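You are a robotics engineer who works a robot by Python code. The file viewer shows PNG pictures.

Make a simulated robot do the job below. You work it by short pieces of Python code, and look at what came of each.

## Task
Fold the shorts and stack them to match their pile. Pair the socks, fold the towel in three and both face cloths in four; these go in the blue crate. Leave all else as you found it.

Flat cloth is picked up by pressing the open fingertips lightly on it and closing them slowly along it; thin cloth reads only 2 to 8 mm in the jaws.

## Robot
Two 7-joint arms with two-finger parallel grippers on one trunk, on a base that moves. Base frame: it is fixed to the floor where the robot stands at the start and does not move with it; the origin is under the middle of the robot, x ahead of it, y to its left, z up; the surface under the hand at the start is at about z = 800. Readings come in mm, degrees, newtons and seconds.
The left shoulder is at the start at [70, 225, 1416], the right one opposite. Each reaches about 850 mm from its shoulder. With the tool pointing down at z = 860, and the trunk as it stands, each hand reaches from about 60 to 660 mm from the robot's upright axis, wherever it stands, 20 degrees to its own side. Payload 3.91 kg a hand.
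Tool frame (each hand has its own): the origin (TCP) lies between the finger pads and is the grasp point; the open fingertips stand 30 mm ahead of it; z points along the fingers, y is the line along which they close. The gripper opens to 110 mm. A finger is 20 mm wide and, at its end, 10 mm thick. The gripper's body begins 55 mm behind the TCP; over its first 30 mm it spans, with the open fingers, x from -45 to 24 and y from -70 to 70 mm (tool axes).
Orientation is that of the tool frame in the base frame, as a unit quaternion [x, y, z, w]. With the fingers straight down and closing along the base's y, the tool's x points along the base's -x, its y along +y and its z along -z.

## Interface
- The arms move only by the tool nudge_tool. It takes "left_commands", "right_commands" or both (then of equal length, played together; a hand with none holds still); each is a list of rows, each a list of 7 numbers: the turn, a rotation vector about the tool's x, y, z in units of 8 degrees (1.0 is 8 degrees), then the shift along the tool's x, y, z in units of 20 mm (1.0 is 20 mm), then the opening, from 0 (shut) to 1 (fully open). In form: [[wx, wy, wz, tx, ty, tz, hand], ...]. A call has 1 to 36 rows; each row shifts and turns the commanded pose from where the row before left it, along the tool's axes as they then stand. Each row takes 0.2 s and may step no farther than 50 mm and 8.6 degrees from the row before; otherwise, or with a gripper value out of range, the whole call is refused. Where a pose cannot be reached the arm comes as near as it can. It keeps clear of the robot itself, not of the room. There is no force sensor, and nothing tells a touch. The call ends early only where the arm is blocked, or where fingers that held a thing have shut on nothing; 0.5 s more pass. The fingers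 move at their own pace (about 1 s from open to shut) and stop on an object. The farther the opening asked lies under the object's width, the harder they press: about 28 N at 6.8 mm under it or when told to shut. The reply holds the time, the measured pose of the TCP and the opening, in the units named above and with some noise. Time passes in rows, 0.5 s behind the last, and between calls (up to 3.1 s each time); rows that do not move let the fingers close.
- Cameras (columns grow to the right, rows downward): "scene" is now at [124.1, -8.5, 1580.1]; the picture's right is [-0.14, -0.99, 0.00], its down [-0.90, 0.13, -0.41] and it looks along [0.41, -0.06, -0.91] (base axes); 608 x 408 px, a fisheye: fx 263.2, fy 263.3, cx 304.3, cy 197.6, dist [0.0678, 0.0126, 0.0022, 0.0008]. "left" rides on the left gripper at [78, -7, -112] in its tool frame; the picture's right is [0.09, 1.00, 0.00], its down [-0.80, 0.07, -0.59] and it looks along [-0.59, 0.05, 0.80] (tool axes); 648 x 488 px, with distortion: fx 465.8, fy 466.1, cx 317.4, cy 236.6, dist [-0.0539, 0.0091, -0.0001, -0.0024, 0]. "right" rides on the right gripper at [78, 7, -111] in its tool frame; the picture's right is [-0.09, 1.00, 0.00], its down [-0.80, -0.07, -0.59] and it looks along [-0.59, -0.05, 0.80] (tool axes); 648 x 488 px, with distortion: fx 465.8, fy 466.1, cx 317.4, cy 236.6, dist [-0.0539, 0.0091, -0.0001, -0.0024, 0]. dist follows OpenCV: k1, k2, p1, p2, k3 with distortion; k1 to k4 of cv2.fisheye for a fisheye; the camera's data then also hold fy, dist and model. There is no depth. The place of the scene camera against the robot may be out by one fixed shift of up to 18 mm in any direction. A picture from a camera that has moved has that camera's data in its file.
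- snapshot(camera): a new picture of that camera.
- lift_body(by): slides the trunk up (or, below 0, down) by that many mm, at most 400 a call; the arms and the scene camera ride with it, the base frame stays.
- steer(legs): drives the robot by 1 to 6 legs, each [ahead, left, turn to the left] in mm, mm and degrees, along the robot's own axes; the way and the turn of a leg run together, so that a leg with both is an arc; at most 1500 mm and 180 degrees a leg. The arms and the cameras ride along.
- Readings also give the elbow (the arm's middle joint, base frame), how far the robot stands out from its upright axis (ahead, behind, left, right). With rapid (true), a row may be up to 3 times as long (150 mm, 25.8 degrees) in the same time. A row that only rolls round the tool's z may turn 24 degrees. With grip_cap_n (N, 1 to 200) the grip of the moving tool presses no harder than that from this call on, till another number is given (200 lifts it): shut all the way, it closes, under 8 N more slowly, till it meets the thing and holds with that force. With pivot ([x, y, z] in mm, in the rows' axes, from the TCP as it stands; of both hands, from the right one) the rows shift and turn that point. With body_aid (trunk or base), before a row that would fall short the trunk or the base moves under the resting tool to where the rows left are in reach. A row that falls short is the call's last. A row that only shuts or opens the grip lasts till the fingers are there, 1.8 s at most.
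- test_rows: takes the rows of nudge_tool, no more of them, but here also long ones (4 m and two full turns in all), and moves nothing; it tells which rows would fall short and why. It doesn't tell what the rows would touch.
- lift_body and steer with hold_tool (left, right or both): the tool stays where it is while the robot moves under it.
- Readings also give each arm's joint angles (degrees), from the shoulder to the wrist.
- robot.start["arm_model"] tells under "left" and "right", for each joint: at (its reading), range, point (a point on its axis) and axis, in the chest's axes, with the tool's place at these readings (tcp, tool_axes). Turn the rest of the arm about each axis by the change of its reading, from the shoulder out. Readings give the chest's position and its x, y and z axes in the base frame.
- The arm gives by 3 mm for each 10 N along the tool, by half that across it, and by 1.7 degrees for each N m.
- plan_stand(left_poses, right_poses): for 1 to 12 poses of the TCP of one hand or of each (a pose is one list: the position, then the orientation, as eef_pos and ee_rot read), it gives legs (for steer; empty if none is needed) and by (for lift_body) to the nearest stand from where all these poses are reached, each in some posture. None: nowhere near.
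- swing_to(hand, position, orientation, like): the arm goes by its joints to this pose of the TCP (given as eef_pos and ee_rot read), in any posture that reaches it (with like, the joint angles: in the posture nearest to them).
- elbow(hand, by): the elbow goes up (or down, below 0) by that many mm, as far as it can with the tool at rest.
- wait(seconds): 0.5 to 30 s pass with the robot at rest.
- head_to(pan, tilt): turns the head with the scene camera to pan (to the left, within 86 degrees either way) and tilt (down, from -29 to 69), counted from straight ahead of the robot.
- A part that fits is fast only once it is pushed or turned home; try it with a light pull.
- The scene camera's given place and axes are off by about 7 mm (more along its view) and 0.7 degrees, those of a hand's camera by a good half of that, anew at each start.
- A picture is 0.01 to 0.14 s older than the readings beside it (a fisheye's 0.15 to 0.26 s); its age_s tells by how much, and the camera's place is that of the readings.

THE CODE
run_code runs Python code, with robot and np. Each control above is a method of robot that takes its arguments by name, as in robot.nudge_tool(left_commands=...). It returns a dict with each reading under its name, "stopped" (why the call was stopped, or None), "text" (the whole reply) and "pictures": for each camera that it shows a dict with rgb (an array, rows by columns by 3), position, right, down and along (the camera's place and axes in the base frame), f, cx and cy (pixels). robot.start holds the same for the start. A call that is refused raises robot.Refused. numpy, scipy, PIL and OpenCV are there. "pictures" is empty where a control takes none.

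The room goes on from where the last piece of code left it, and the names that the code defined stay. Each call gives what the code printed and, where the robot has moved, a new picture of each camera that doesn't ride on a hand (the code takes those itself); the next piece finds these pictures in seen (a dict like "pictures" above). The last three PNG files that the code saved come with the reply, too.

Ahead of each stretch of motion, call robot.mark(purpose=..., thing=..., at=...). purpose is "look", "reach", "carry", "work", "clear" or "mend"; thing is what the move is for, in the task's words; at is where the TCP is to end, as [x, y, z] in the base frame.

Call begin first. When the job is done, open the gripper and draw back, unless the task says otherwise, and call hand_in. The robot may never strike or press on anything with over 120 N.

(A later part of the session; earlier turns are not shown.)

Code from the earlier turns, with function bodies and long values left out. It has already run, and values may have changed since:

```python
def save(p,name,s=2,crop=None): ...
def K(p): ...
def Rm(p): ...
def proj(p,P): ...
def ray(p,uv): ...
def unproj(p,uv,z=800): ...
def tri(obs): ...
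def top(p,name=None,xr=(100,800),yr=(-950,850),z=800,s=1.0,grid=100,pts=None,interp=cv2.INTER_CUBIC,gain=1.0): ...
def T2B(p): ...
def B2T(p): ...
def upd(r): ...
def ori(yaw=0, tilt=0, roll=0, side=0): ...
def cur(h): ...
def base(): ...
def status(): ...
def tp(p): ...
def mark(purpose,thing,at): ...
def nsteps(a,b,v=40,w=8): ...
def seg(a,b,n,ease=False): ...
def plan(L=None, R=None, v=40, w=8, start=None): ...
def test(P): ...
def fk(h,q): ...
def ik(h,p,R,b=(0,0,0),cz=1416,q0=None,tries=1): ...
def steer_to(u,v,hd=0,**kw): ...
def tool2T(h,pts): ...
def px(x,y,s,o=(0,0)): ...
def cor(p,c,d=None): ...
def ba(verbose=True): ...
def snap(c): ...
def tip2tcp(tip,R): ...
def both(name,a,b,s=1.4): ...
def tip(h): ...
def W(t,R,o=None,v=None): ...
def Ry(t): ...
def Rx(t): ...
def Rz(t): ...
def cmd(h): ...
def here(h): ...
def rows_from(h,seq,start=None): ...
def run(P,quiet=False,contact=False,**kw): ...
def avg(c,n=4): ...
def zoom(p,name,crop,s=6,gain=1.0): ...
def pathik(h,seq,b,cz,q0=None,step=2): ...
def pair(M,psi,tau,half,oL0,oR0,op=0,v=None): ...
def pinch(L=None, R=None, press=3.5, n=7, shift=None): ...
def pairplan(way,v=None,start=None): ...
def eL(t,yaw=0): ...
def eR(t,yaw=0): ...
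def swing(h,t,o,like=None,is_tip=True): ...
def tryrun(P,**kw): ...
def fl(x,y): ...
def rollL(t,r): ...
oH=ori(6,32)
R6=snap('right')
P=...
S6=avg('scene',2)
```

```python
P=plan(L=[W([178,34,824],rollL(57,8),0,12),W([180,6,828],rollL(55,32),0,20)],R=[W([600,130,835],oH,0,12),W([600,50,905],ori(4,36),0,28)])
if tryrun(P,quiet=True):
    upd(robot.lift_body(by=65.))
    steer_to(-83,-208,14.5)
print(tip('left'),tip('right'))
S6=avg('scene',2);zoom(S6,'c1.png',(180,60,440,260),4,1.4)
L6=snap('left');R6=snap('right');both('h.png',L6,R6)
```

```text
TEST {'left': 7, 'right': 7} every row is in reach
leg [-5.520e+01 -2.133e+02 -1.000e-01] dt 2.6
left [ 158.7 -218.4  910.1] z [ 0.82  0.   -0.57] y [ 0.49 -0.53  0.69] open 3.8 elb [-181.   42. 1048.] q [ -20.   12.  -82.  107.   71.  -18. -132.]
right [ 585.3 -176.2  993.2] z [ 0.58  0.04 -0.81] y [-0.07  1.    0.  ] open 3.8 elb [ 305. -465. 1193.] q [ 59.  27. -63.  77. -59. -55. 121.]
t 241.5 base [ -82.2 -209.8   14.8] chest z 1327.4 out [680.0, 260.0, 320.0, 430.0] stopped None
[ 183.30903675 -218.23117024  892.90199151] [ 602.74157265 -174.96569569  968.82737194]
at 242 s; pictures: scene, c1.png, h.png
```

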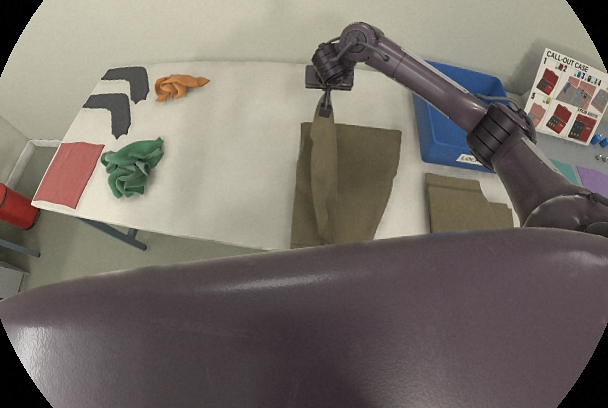

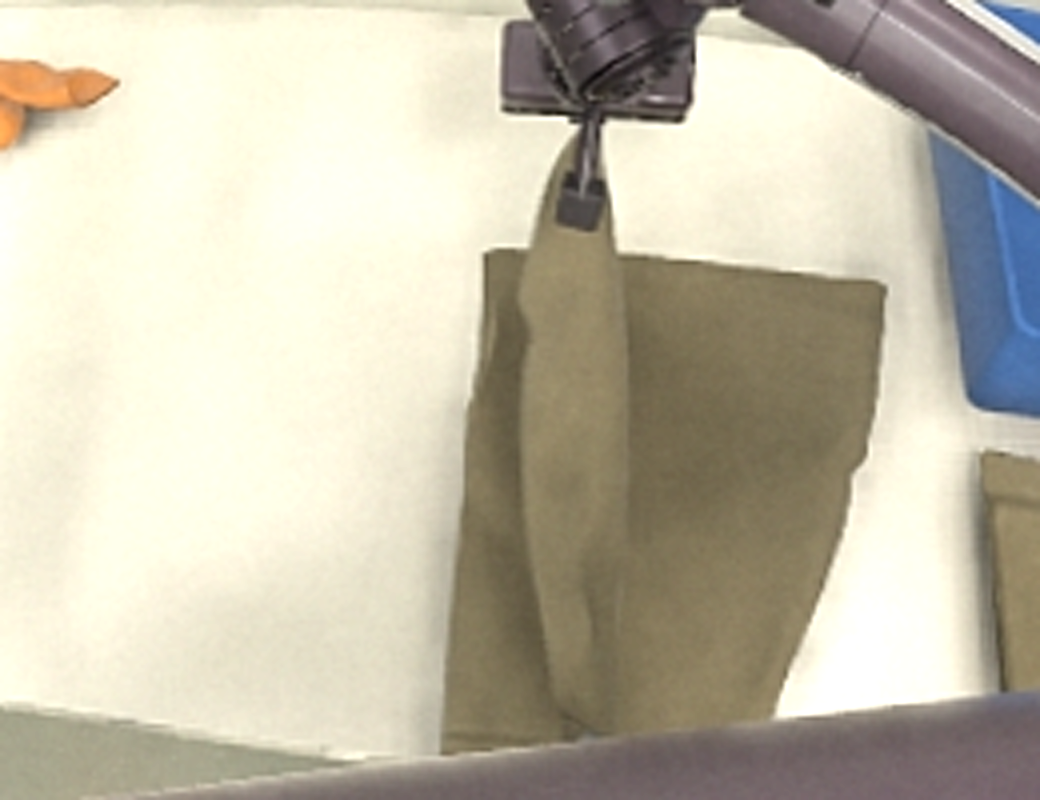

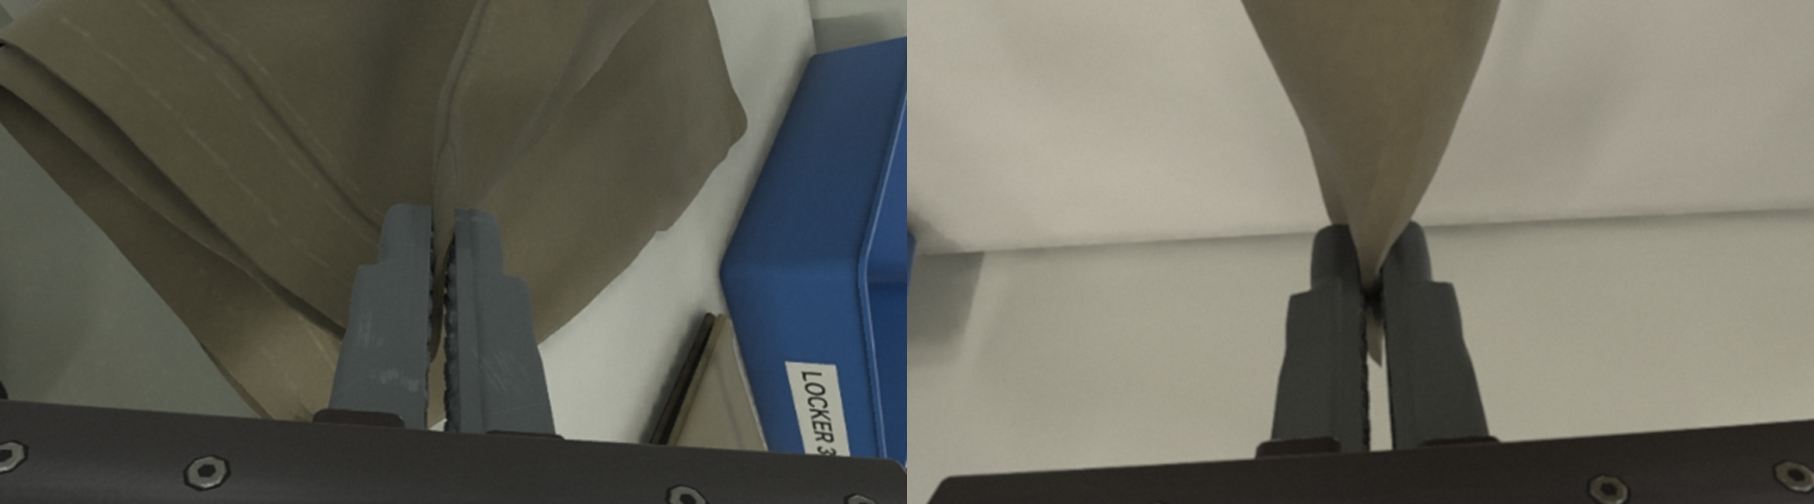

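```python
top(S6,'t0.png',xr=(200,720),yr=(-520,0),s=1.6,gain=1.4,grid=50)
for b_ in((-83,-210,14.8),(-100,-230,-10),(-110,-200,-20)):
    print('--',b_)
    for h,t,o,q0 in(('left',[180,-218,892],rollL(55,32),None),('left',[180,-300,825],rollL(55,100),None),('right',[602,-175,969],ori(4,36),None),('right',[600,-385,818],Rx(22)*ori(0,32),None)):
        print(h,t,*ik(h,tip2tcp(t,o),o,b=b_,cz=1327,q0=q0))
```

```text
-- (-83, -210, 14.8)
left [180, -218, 892] 0.0 [ -20.   12.  -82.  107.   71.  -19. -132.]
left [180, -300, 825] 15.5 [   4.   -4. -110.   73.   81.  -39. -169.]
right [602, -175, 969] 0.0 [ 59.  27. -64.  76. -58. -54. 120.]
right [600, -385, 818] 0.0 [ 37.  53. -63.  71. -24. -10. 106.]
-- (-100, -230, -10)
left [180, -218, 892] 0.0 [ -29.   15.  -70.  114.   81.  -14. -126.]
left [180, -300, 825] 34.6 [ -12.    5.  -81.   82.   81.  -22. -169.]
right [602, -175, 969] 0.0 [ 65. -20. -64.  29. -34. -47.  82.]
right [600, -385, 818] 0.0 [ 60.   1. -78.  18. -31.   3.  92.]
-- (-110, -200, -20)
left [180, -218, 892] 0.0 [ -34.    8.  -62.  112.   81.   -9. -126.]
left [180, -300, 825] 37.0 [ -16.   -1.  -70.   79.   81.  -16. -169.]
right [602, -175, 969] 40.7 [ 61. -20. -65.  38. -30. -46.  74.]
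right [600, -385, 818] 30.4 [  63.  -14. -144.    7.   -4.   28.  150.]
at 242 s; pictures: t0.png
```

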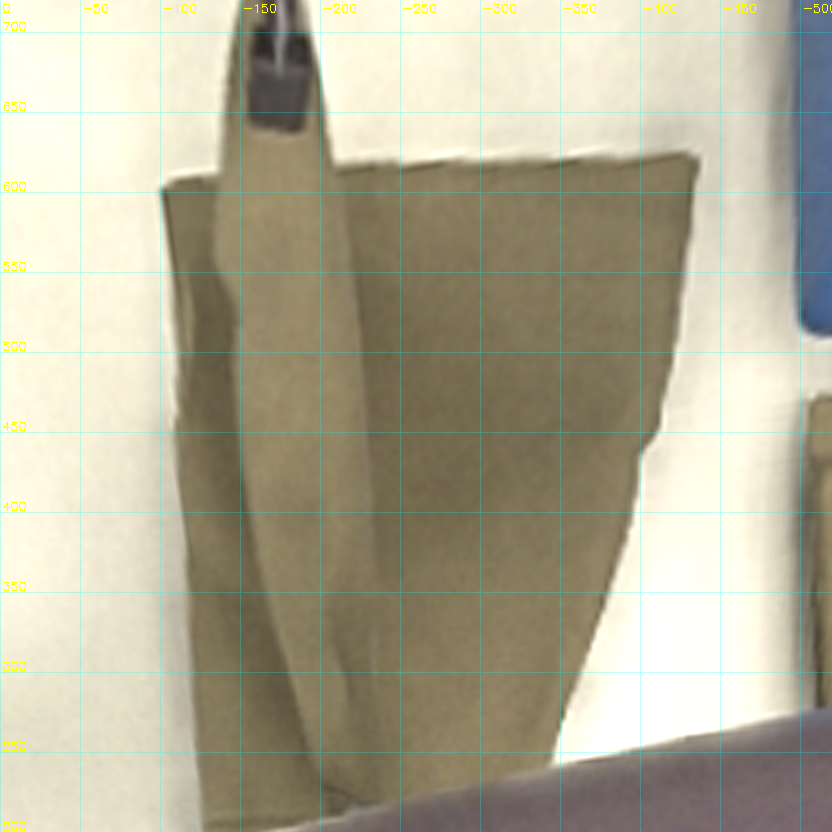

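```python
ok=False
for roll,rx in((66,40),(60,35),(52,35)):
    P=plan(L=[W([182,-212,892],rollL(57,roll),0,12)],R=[W([606,-168,1012],Rx(rx)*ori(0,38),0,12)])
    ok=tryrun(P)
    if ok: break
S6=avg('scene',2);zoom(S6,'c1.png',(240,50,440,260),4,1.4)
L6=snap('left');R6=snap('right');both('h.png',L6,R6)
```

```text
TEST {'left': 6, 'right': 6} every row is in reach
err {'left': array([-0.1,  1.3,  0.2]), 'right': array([-1.2,  0.5, -0. ])}
left [ 156.8 -210.7  908.5] z [ 0.84 -0.   -0.54] y [ 0.22 -0.91  0.34] open 3.8 elb [-176.   56. 1047.] q [ -19.   14.  -84.  108.   72.  -17. -163.]
right [ 586.3 -182.7 1030.1] z [ 0.62  0.5  -0.6 ] y [-0.    0.77  0.64] open 3.8 elb [ 255. -558. 1174.] q [ 45.  44. -54.  93. -31. -29. 125.]
t 243.6 base [ -82.2 -209.8   14.8] chest z 1326.7 out [680.0, 260.0, 340.0, 500.0] stopped None
at 244 s; pictures: scene, c1.png, h.png
```

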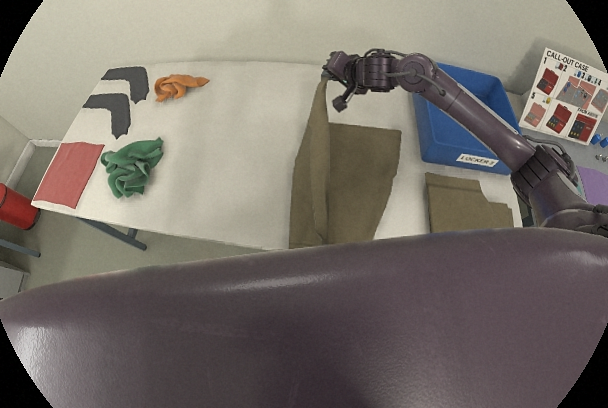

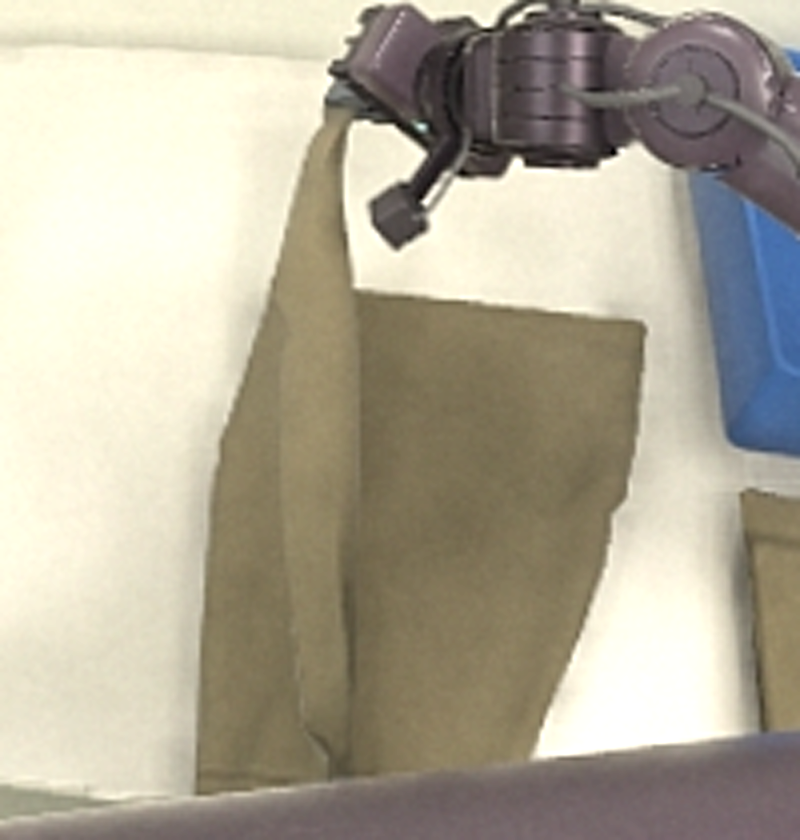

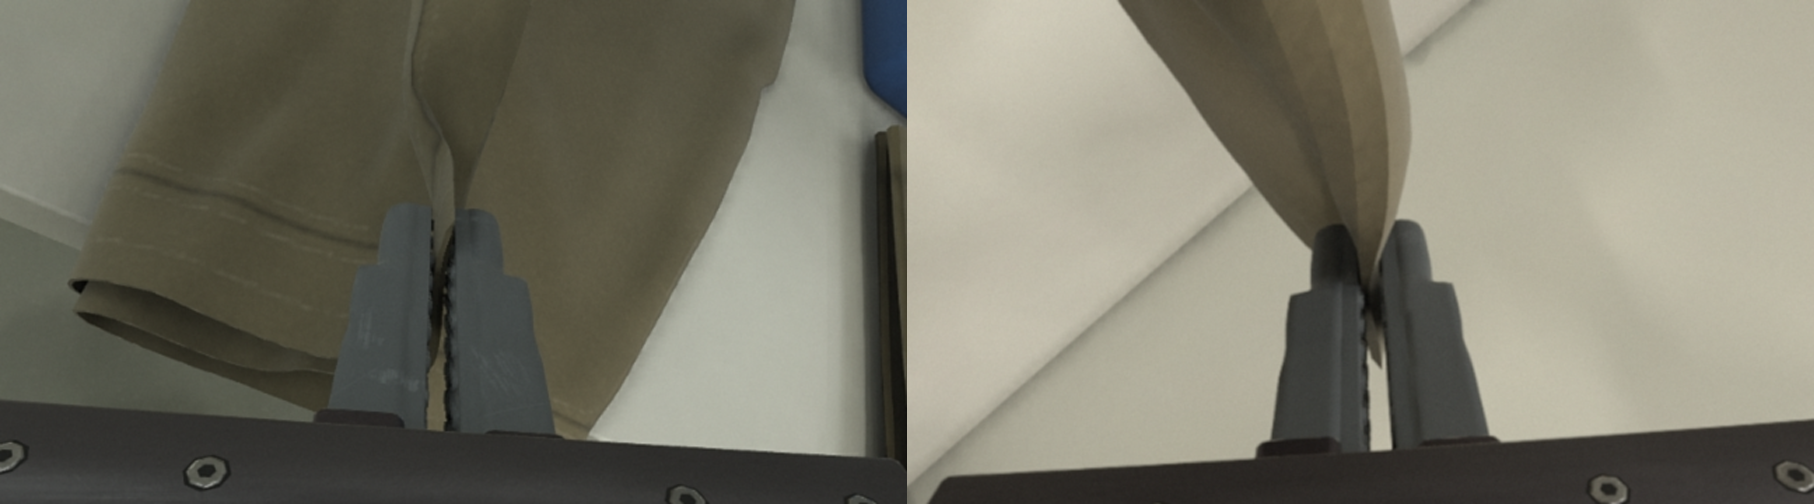

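```python
ok=False
for tl,roll in((55,64),(45,60),(38,58),(50,50)):
    P=plan(L=[W([182,-255,860],rollL((57+tl)/2,(66+roll)/2),0,12),W([180,-296,826],rollL(tl,roll),0,12)],
           R=[W([604,-275,915],Rx(36)*ori(0,36),0,24),W([600,-378,822],Rx(22)*ori(0,33),0,20)])
    ok=tryrun(P)
    if ok: break
S6=avg('scene',3);top(S6,'t0.png',xr=(200,720),yr=(-520,0),s=1.6,gain=1.4,grid=50)
L6=snap('left');R6=snap('right');both('h.png',L6,R6)
```

```text
TEST {'left': 13, 'right': 13} every row is in reach
err {'left': array([ 0.8, -0.4, -0. ]), 'right': array([ 0.3,  1.5, -0.2])}
left [ 156.2 -296.4  843.2] z [ 0.82  0.   -0.57] y [ 0.25 -0.9   0.36] open 3.8 elb [-159.  -31. 1046.] q [ -20.   -2.  -82.   80.   68.  -12. -152.]
right [ 584.  -386.   845.1] z [ 0.54  0.31 -0.78] y [0.01 0.93 0.38] open 3.8 elb [ 215. -602. 1174.] q [ 34.  53. -60.  74. -24. -12. 105.]
t 247.6 base [ -82.2 -209.8   14.8] chest z 1327.6 out [630.0, 260.0, 280.0, 530.0] stopped None
at 248 s; pictures: scene, t0.png, h.png
```

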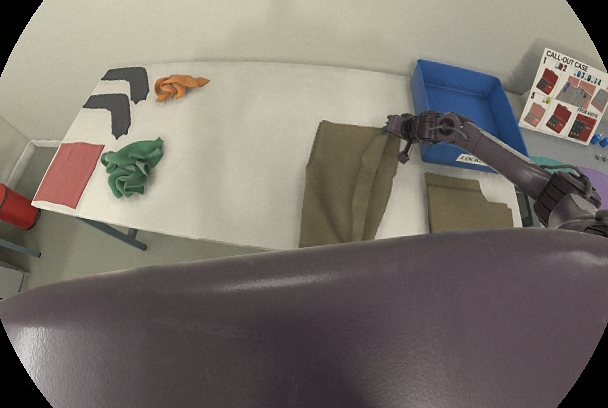

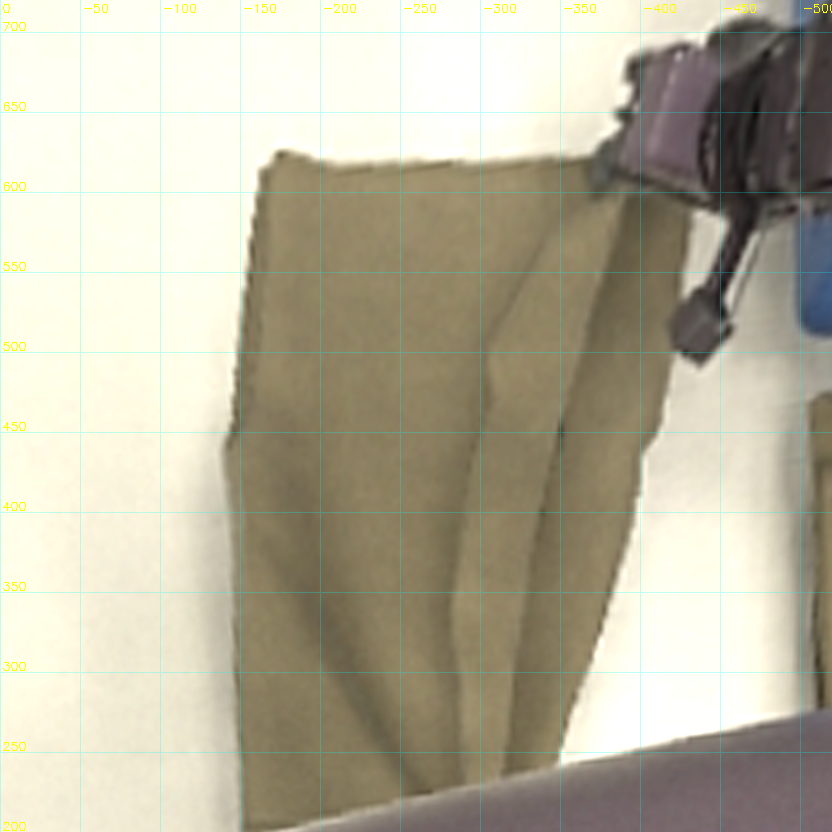

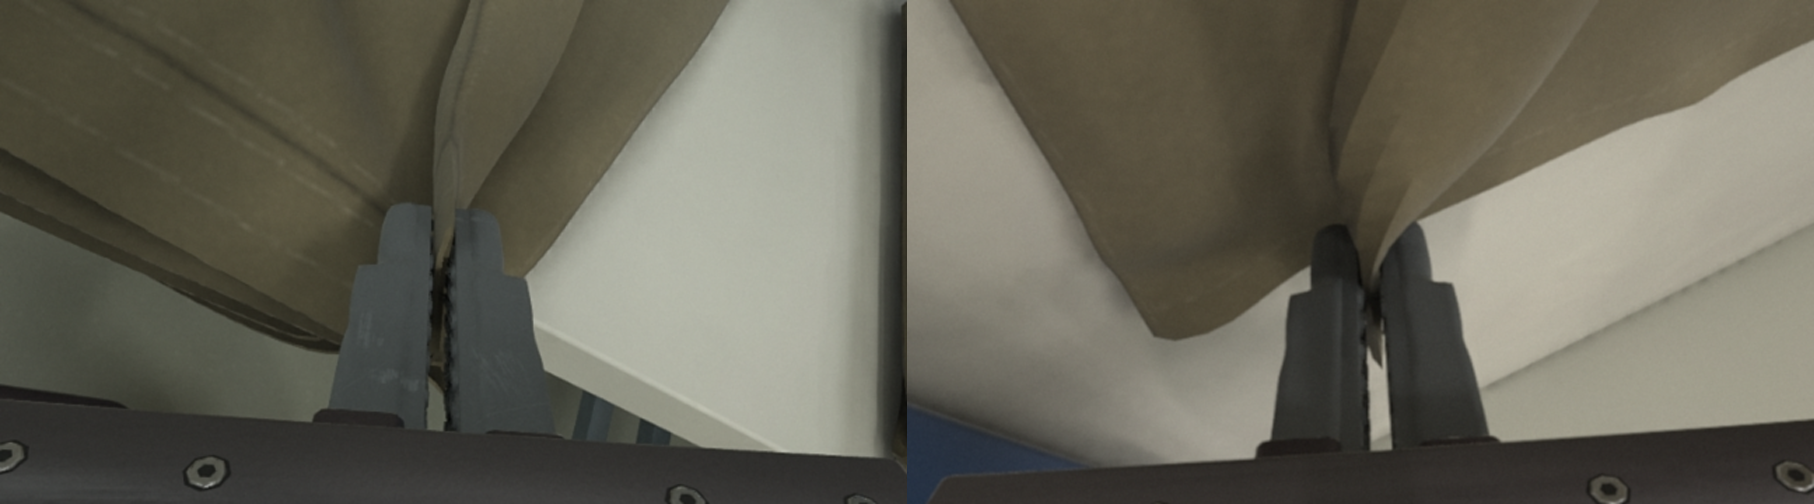

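```python
oLe=rollL(55,64);oRe=Rx(22)*ori(0,33)
mark('clear','shorts',tip2tcp([150,-270,880],oLe))
P=plan(L=[W([180,-300,824],oLe,24,-3),W([180,-318,822],oLe,26,-3),W([150,-316,850],oLe,30,15),W([160,-240,895],rollL(50,40),50,25)],
       R=[W([600,-382,821],oRe,22,-3),W([600,-390,821],oRe,22,-3),W([578,-392,858],oRe,22,15),W([500,-320,890],Rx(12)*ori(0,25),10,25)])
tryrun(P)
S6=avg('scene',3);top(S6,'t0.png',xr=(200,720),yr=(-520,0),s=1.6,gain=1.4,grid=50)
L6=snap('left');R6=snap('right');both('h.png',L6,R6)
```

```text
TEST {'left': 14, 'right': 14} left hand would fall short: row 7, 8, 9 (row 7: the arm would meet the robot's body; short by 6.0 mm and 0.0 degrees; another posture of the arm reaches the last pose; with body_aid the robot looks for a place from which the rows are in reach)
at 248 s; pictures: scene, t0.png, h.png
```

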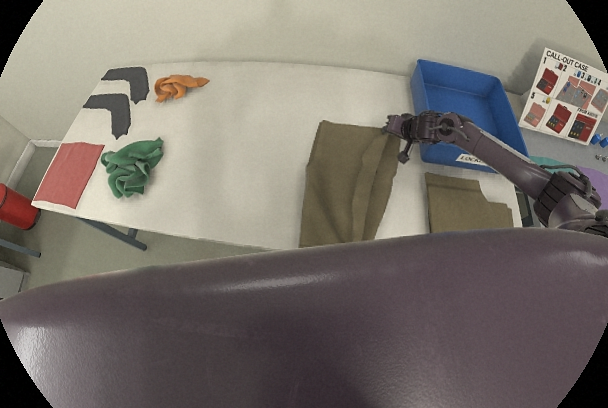

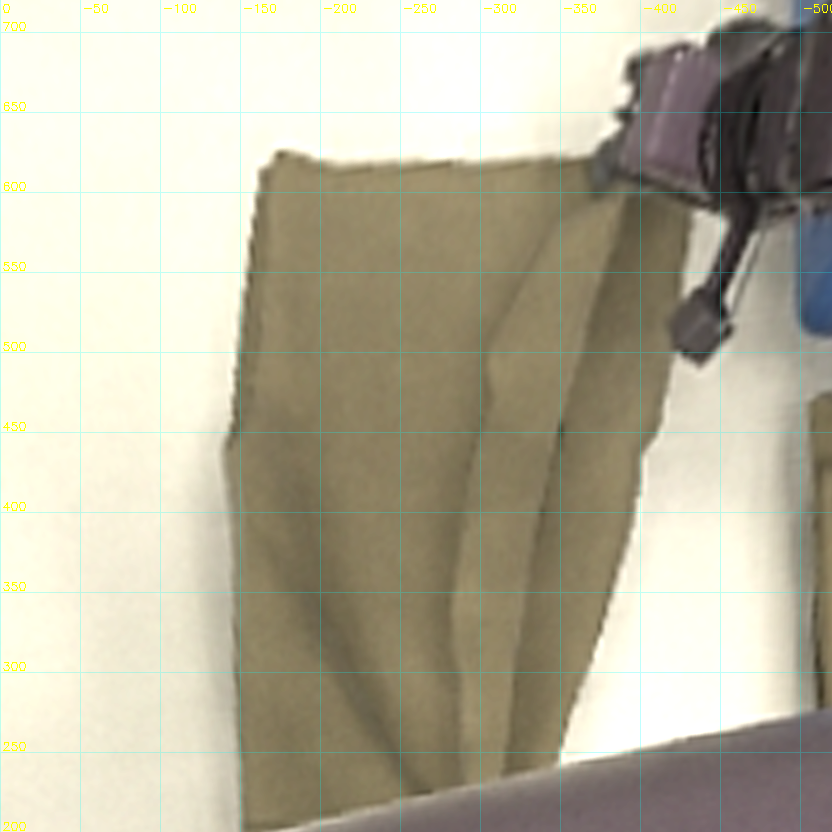

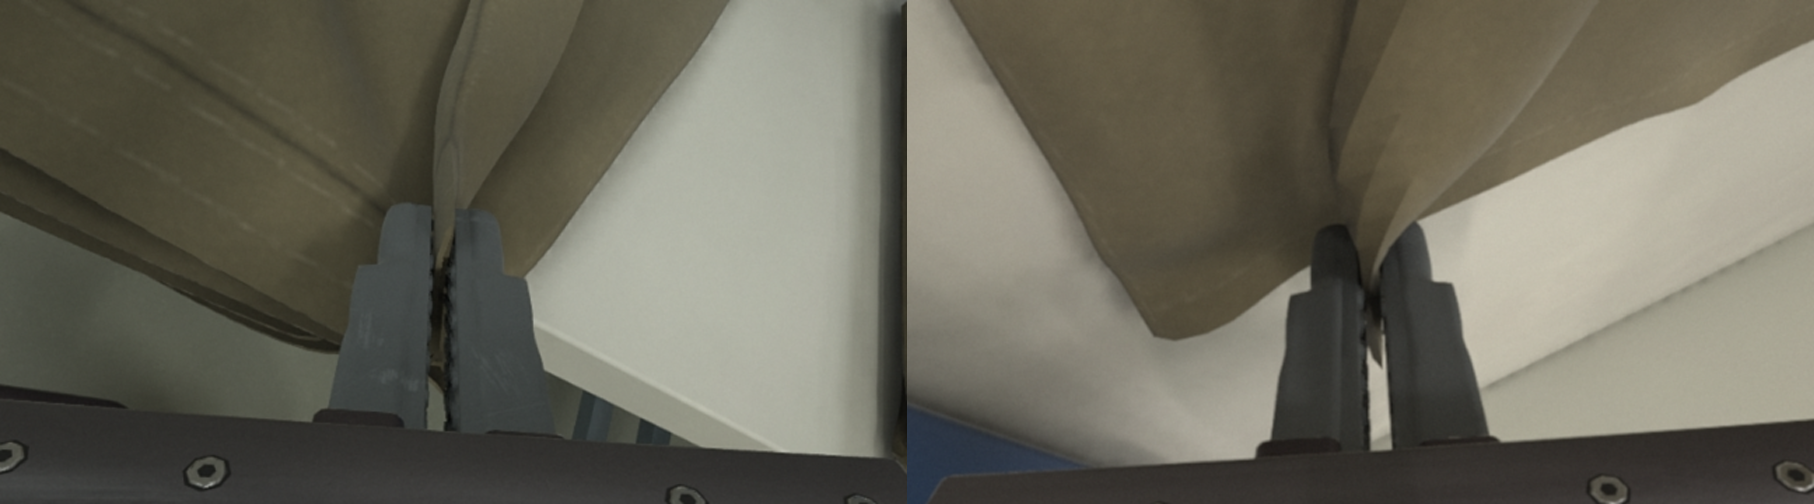

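```python
P=plan(L=[W([180,-300,824],oLe,24,-3),W([180,-318,822],oLe,26,-3),W([178,-314,862],oLe,30,15),W([200,-220,890],rollL(50,40),50,25)],
       R=[W([600,-382,821],oRe,22,-3),W([600,-390,821],oRe,22,-3),W([578,-392,858],oRe,22,15),W([500,-320,890],Rx(12)*ori(0,25),10,25)])
if tryrun(P):
    S6=avg('scene',3);top(S6,'t0.png',xr=(200,720),yr=(-520,0),s=1.6,gain=1.4,grid=50)
    L6=snap('left');R6=snap('right');both('h.png',L6,R6,1.1)
```

```text
TEST {'left': 14, 'right': 14} every row is in reach
err {'left': array([0.6, 0.6, 0.3]), 'right': array([-0.1, -0.5, -0.3])}
left [ 177.6 -219.4  909.6] z [ 0.76  0.   -0.65] y [ 0.5  -0.64  0.58] open 50.0 elb [-171.   27. 1044.] q [ -19.    9.  -79.  108.   71.  -26. -144.]
right [ 487.2 -326.1  916.3] z [ 0.42  0.19 -0.89] y [-0.    0.98  0.21] open 10.1 elb [ 215. -620. 1199.] q [ 38.  59. -58. 101. -48. -34. 124.]
t 250.9 base [ -82.2 -209.8   14.8] chest z 1327.2 out [550.0, 260.0, 310.0, 550.0] stopped None
at 251 s; pictures: scene, t0.png, h.png
```

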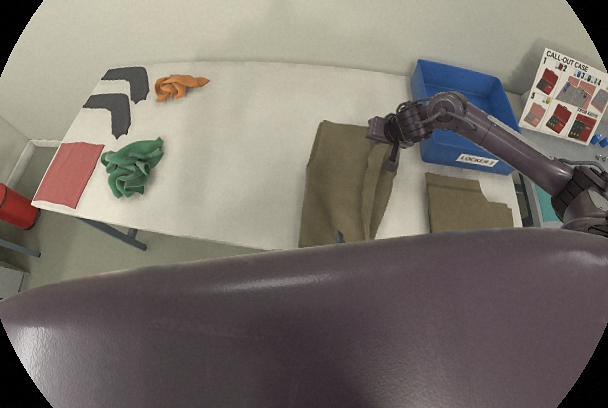

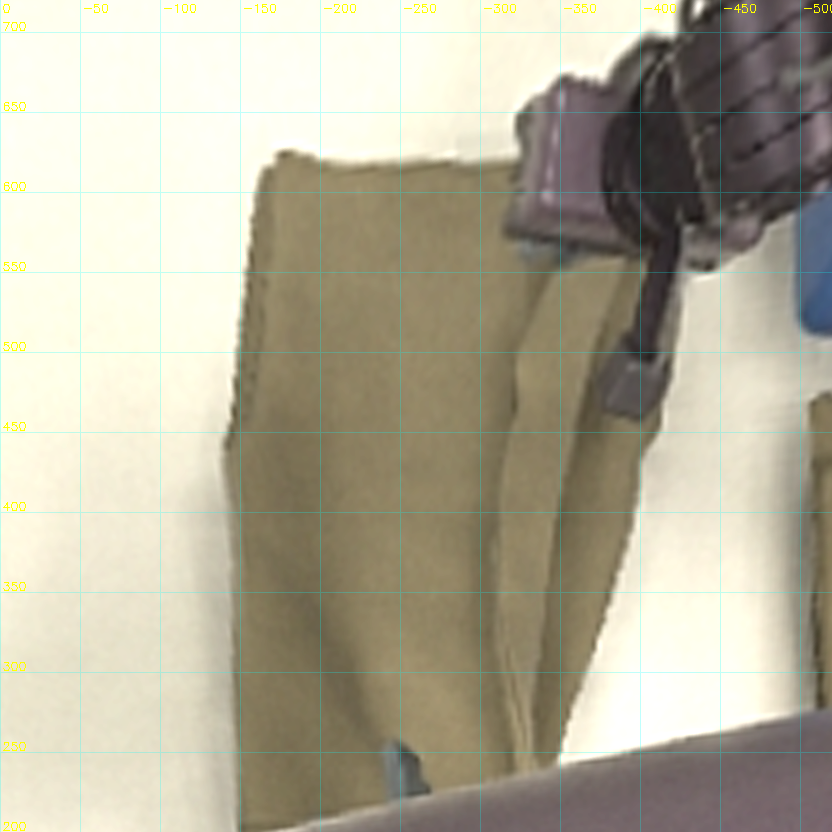

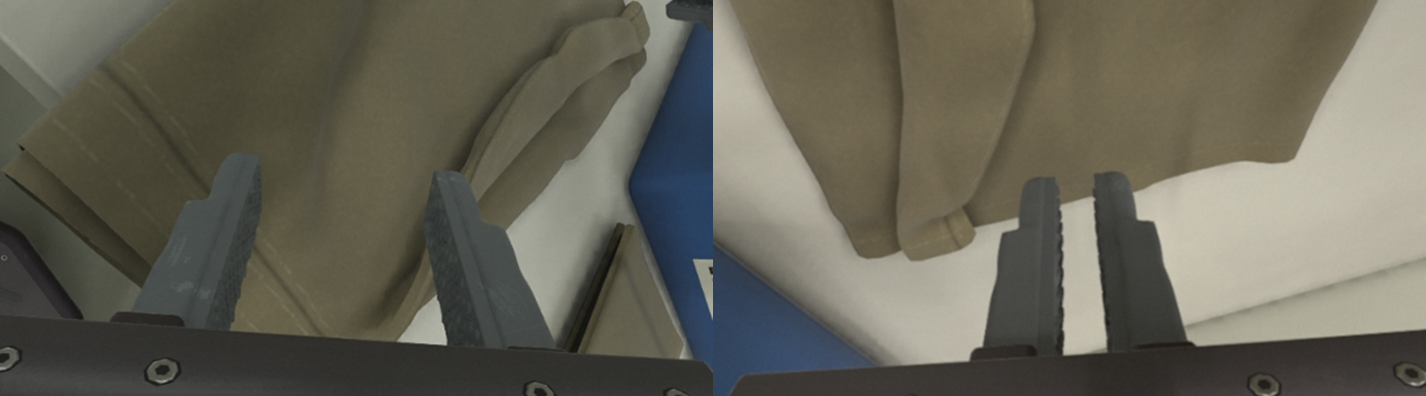

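```python
oB=ori(86,0)
mark('work','shorts',tip2tcp([470,-435,808],oB))
P=plan(R=[W([470,-290,860],ori(50,10),90,30),W([470,-278,822],oB,90,20),W([470,-282,807.5],oB,90,8),W([476,-400,807.5],oB,90,14),W([478,-432,809],oB,90,14),W([465,-425,860],oB,90,25),W([400,-400,900],eR(15),70,30)])
if tryrun(P):
    S6=avg('scene',3);top(S6,'t0.png',xr=(200,720),yr=(-520,0),s=1.6,gain=1.4,grid=50)
    L6=snap('left');R6=snap('right');both('h.png',L6,R6,1.1)
```

```text
TEST {'right': 32} every row is in reach
err {'right': array([-0.1, -0.2, -1.1])}
left [ 178.2 -219.3  909.7] z [ 0.76  0.   -0.65] y [ 0.5  -0.64  0.58] open 50.0 elb [-171.   28. 1044.] q [ -19.    9.  -79.  108.   71.  -26. -144.]
right [ 392.1 -400.2  927.9] z [ 0.26  0.   -0.97] y [-0.97 -0.   -0.26] open 69.5 elb [ 204. -655. 1263.] q [ 54.  72. -78. 116. -64. -32.  51.]
t 257.8 base [ -82.2 -209.8   14.8] chest z 1327.1 out [460.0, 260.0, 310.0, 580.0] stopped None
at 258 s; pictures: scene, t0.png, h.png
```

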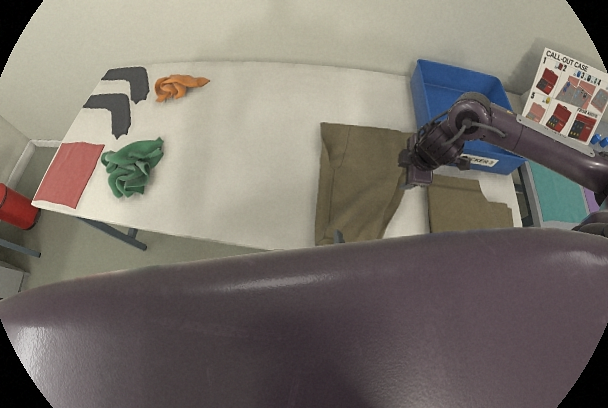

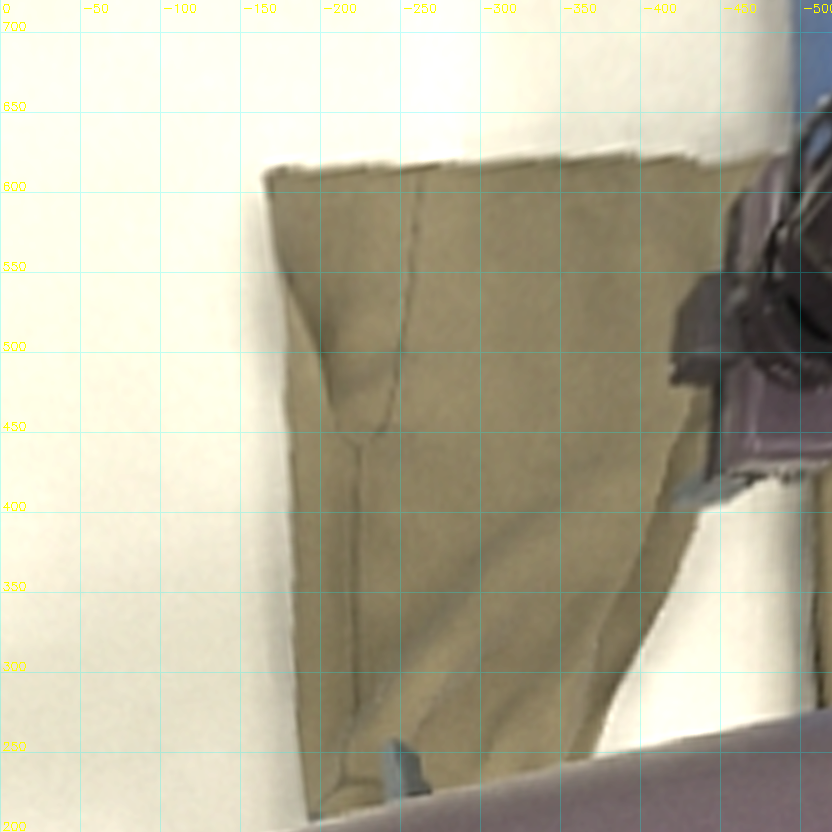

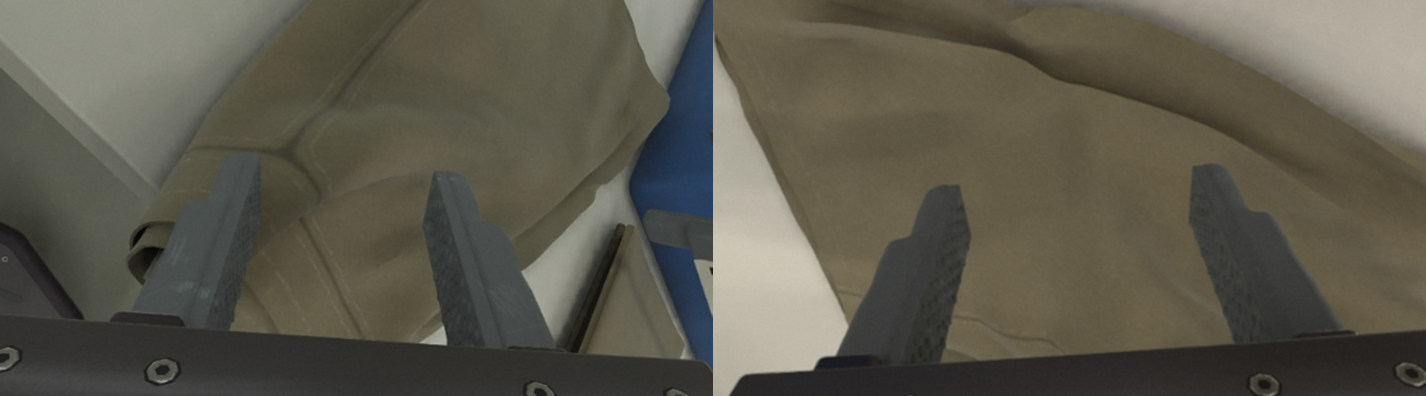

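```python
oB=ori(88,0)
mark('mend','shorts',tip2tcp([475,-215,808],oB))
P=plan(R=[W([470,-300,845],oB,108,30),W([475,-295,820],oB,108,20),W([475,-295,807.3],oB,108,8),W([475,-245,807.3],oB,108,10)])
if tryrun(P,contact=True):
    S6=avg('scene',3);top(S6,'t0.png',xr=(200,720),yr=(-520,0),s=1.6,gain=1.4,grid=50)
```

```text
TEST {'right': 14} every row is in reach
err {'right': array([ 0.1, -0.3, -0.1])}
left [ 177.7 -219.2  909.7] z [ 0.76  0.   -0.65] y [ 0.5  -0.64  0.58] open 50.0 elb [-171.   27. 1044.] q [ -20.    9.  -79.  108.   71.  -26. -144.]
right [ 475.1 -245.3  837.2] z [-0. -0. -1.] y [-1.    0.04  0.  ] open 108.4 elb [ 306. -461. 1191.] q [ 60.  27. -81.  61. -72. -21.  46.]
t 261.0 base [ -82.2 -209.8   14.8] chest z 1327.0 out [600.0, 260.0, 310.0, 420.0] stopped None
at 261 s; pictures: scene, t0.png
```

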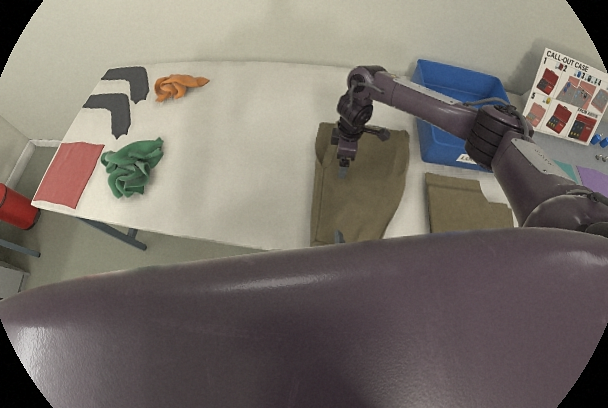

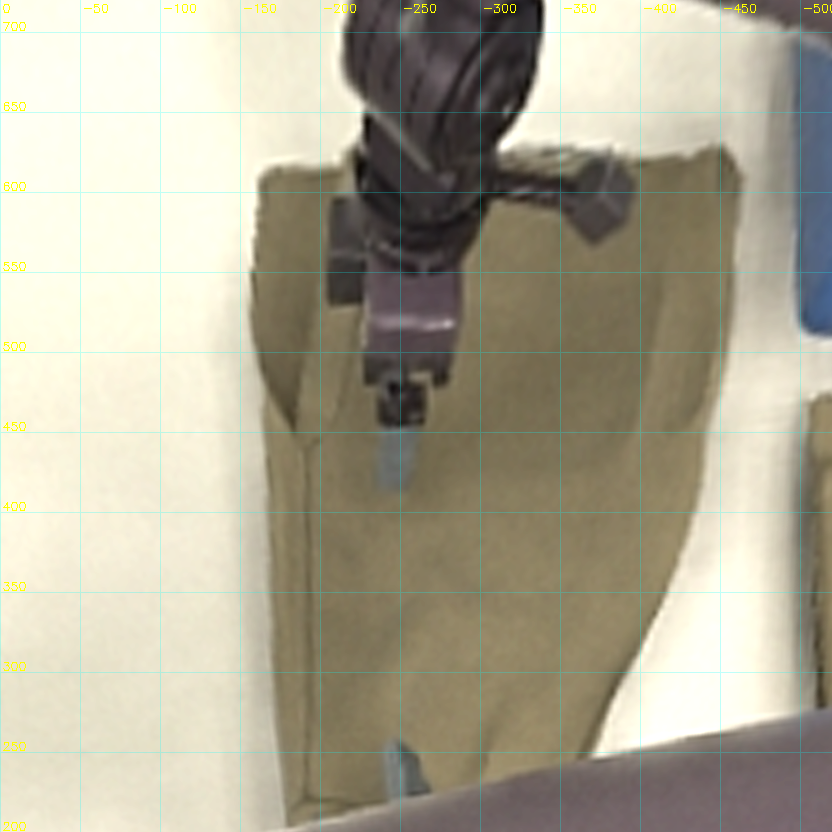

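```python
P=plan(R=[W([475,-190,807.3],oB,108,10),W([470,-190,845],oB,108,20),W([330,-390,905],eR(25),70,40)])
if tryrun(P):
    S6=avg('scene',4);top(S6,'t0.png',xr=(200,720),yr=(-520,0),s=1.6,gain=1.4,grid=50)
    L6=snap('left');R6=snap('right');both('h.png',L6,R6,1.2)
```

```text
TEST {'right': 15} every row is in reach
err {'right': array([-0.6, -0.5, -0.2])}
left [ 176.9 -219.7  909.8] z [ 0.76  0.   -0.65] y [ 0.5  -0.64  0.58] open 50.0 elb [-171.   28. 1043.] q [ -19.    9.  -79.  108.   71.  -26. -144.]
right [ 316.7 -390.5  932. ] z [ 0.42 -0.01 -0.91] y [-0.91  0.   -0.42] open 70.4 elb [ 176. -675. 1277.] q [ 51.  79. -89. 133. -48. -52.  51.]
t 264.6 base [ -82.3 -209.8   14.8] chest z 1326.6 out [400.0, 260.0, 310.0, 580.0] stopped None
at 265 s; pictures: scene, t0.png, h.png
```

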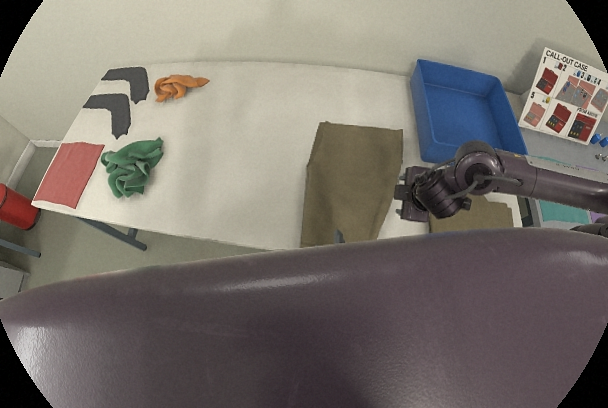

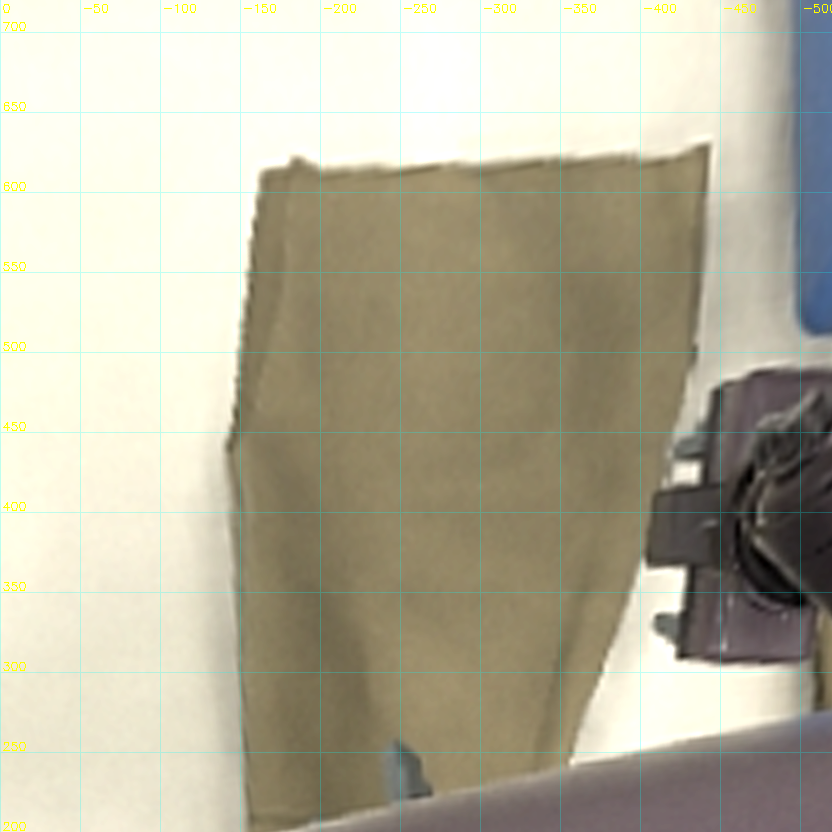

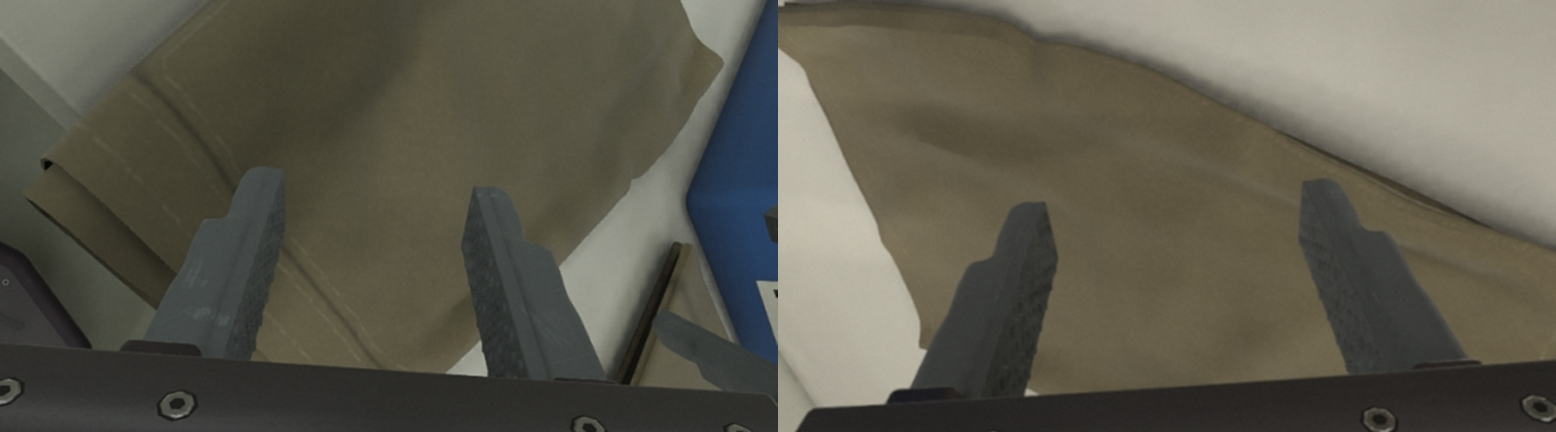

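```python
mark('reach','shorts',tip2tcp([186,-178,803],eL(85)))
steer_to(-215,-250,0)
P=plan(L=[W([110,-200,870],rollL(62,12),60,35),W([135,-178,818],eL(75),64,25)],R=[W([125,-400,880],eR(55),64,35),W([135,-325,818],eR(75),64,25)])
if tryrun(P):
    S6=avg('scene',4);top(S6,'t0.png',xr=(100,680),yr=(-520,-60),s=1.6,gain=1.4,grid=50)
    L6=snap('left');R6=snap('right');both('h.png',L6,R6,1.3)
```

```text
leg [-137.2  -22.8  -14.8] dt 1.9
left [  32.  -326.2  909.8] z [ 0.74 -0.19 -0.65] y [ 0.32 -0.75  0.58] open 50.0 elb [-2.420e+02  1.000e+00  1.043e+03] q [ -19.    9.  -79.  108.   71.  -26. -144.]
right [ 123.7 -527.1  932.2] z [ 0.41 -0.11 -0.91] y [-0.88  0.24 -0.42] open 70.4 elb [ -85. -765. 1278.] q [ 51.  79. -89. 133. -48. -52.  52.]
t 266.5 base [-2.151e+02 -2.508e+02  1.000e-01] chest z 1326.6 out [400.0, 260.0, 310.0, 580.0] stopped None
TEST {'left': 11, 'right': 11} every row is in reach
err {'left': array([-0. , -0.4,  0.4]), 'right': array([ 1. ,  0.7, -0.1])}
left [ 106.  -178.4  826.2] z [ 0.97 -0.   -0.26] y [ 0.26 -0.    0.97] open 62.6 elb [-232.   49. 1049.] q [-19.  18. -63.  87.  65.   5. -69.]
right [ 107.  -324.3  825.7] z [ 0.97 -0.   -0.26] y [-0.26 -0.   -0.97] open 64.3 elb [-163. -567. 1041.] q [ -4.  22. -86.  82.  80.  -9. -61.]
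t 270.3 base [-2.150e+02 -2.506e+02  1.000e-01] chest z 1326.6 out [360.0, 260.0, 380.0, 380.0] stopped None
at 270 s; pictures: scene, t0.png, h.png
```

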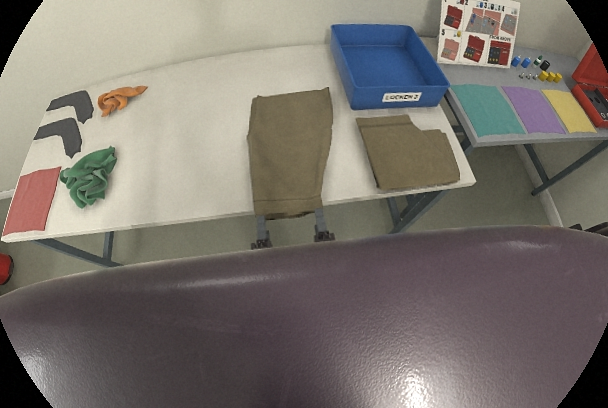

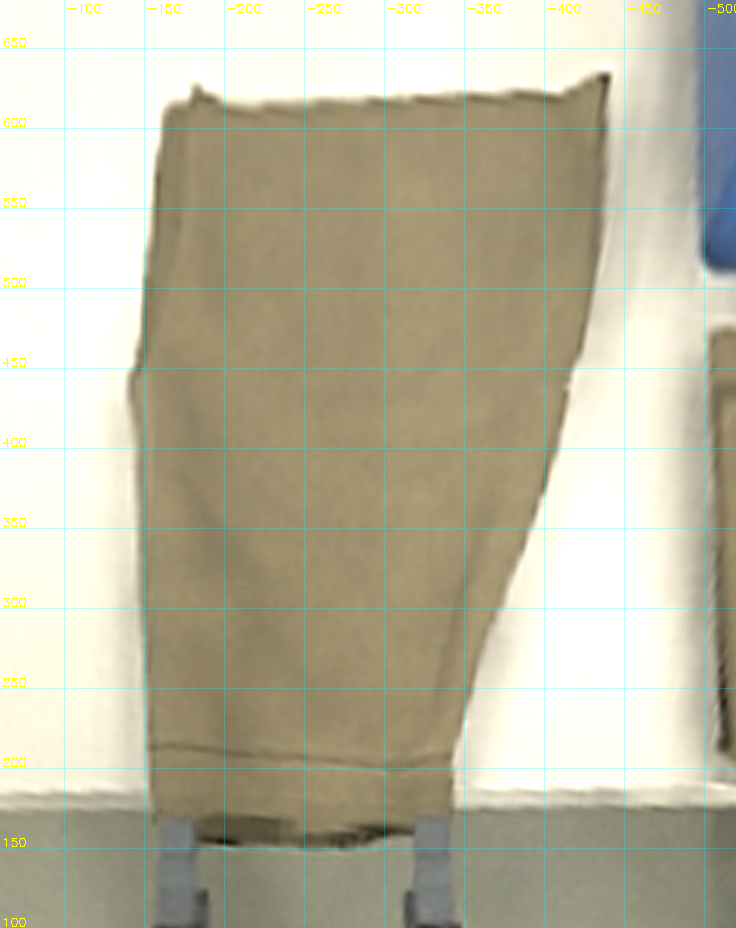

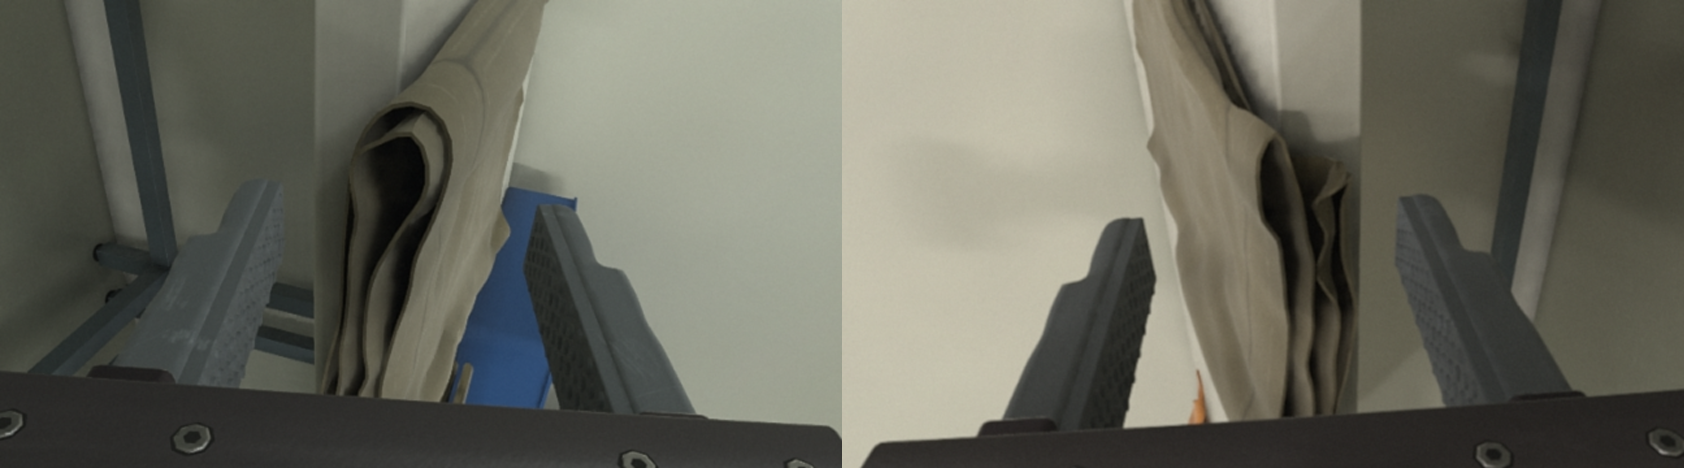

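```python
print(unproj(L6,[px(403,10,1.3),px(400,80,1.3)],800).round(1),unproj(R6,[px(1278-842,10,1.3),px(1280-842,100,1.3)],800).round(1))
def onv(p,uv,v):
    d=ray(p,uv);o=np.array(p['position']);return o+d*((v-o[1])/d[:,1])[:,None]
print(onv(L6,[px(408,103,1.3),px(350,170,1.3),px(452,150,1.3)],-162).round(),onv(R6,[px(1270-842,137,1.3),px(1345-842,175,1.3)],-338).round())
```

```text
[[ 183.  -137.9  800. ]
 [ 185.7 -158.5  800. ]] [[ 172.5 -372.8  800. ]
 [ 176.5 -347.   800. ]]
[[ 176. -162.  805.]
 [ 123. -162.  806.]
 [ 146. -162.  825.]] [[ 171. -338.  805.]
 [ 136. -338.  796.]]
at 270 s; pictures: none, as the robot has not moved
```

```python
P=plan(L=[W([150,-176,804],eL(84),66,15),W([183,-176,803],eL(86),66,12),W([183,-176,804],eL(86),0,-6),W([183,-176,804],eL(86),0,-2)],
       R=[W([150,-324,802],eR(84),66,15),W([183,-324,801],eR(86),66,12),W([183,-324,804],eR(86),0,-6),W([183,-324,804],eR(86),0,-2)])
tryrun(P,contact=True)
L6=snap('left');R6=snap('right');both('h.png',L6,R6,1.3)
```

```text
TEST {'left': 13, 'right': 13} every row is in reach
err {'left': array([0.8, 0. , 0.2]), 'right': array([-0.1,  0.6,  0.6])}
left [ 153.9 -176.   806.3] z [ 1.    0.   -0.07] y [ 0.07 -0.    1.  ] open 6.1 elb [-198.    8. 1032.] q [-12.  10. -60.  67.  66.  18. -59.]
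right [ 153.  -323.4  806.7] z [ 1.    0.   -0.07] y [-0.07  0.   -1.  ] open 6.1 elb [-183. -515. 1030.] q [ -9.  11. -66.  66.  71.  14. -56.]
t 280.3 base [-2.150e+02 -2.506e+02  1.000e-01] chest z 1326.2 out [400.0, 260.0, 340.0, 340.0] stopped None
at 280 s; pictures: scene, h.png
```

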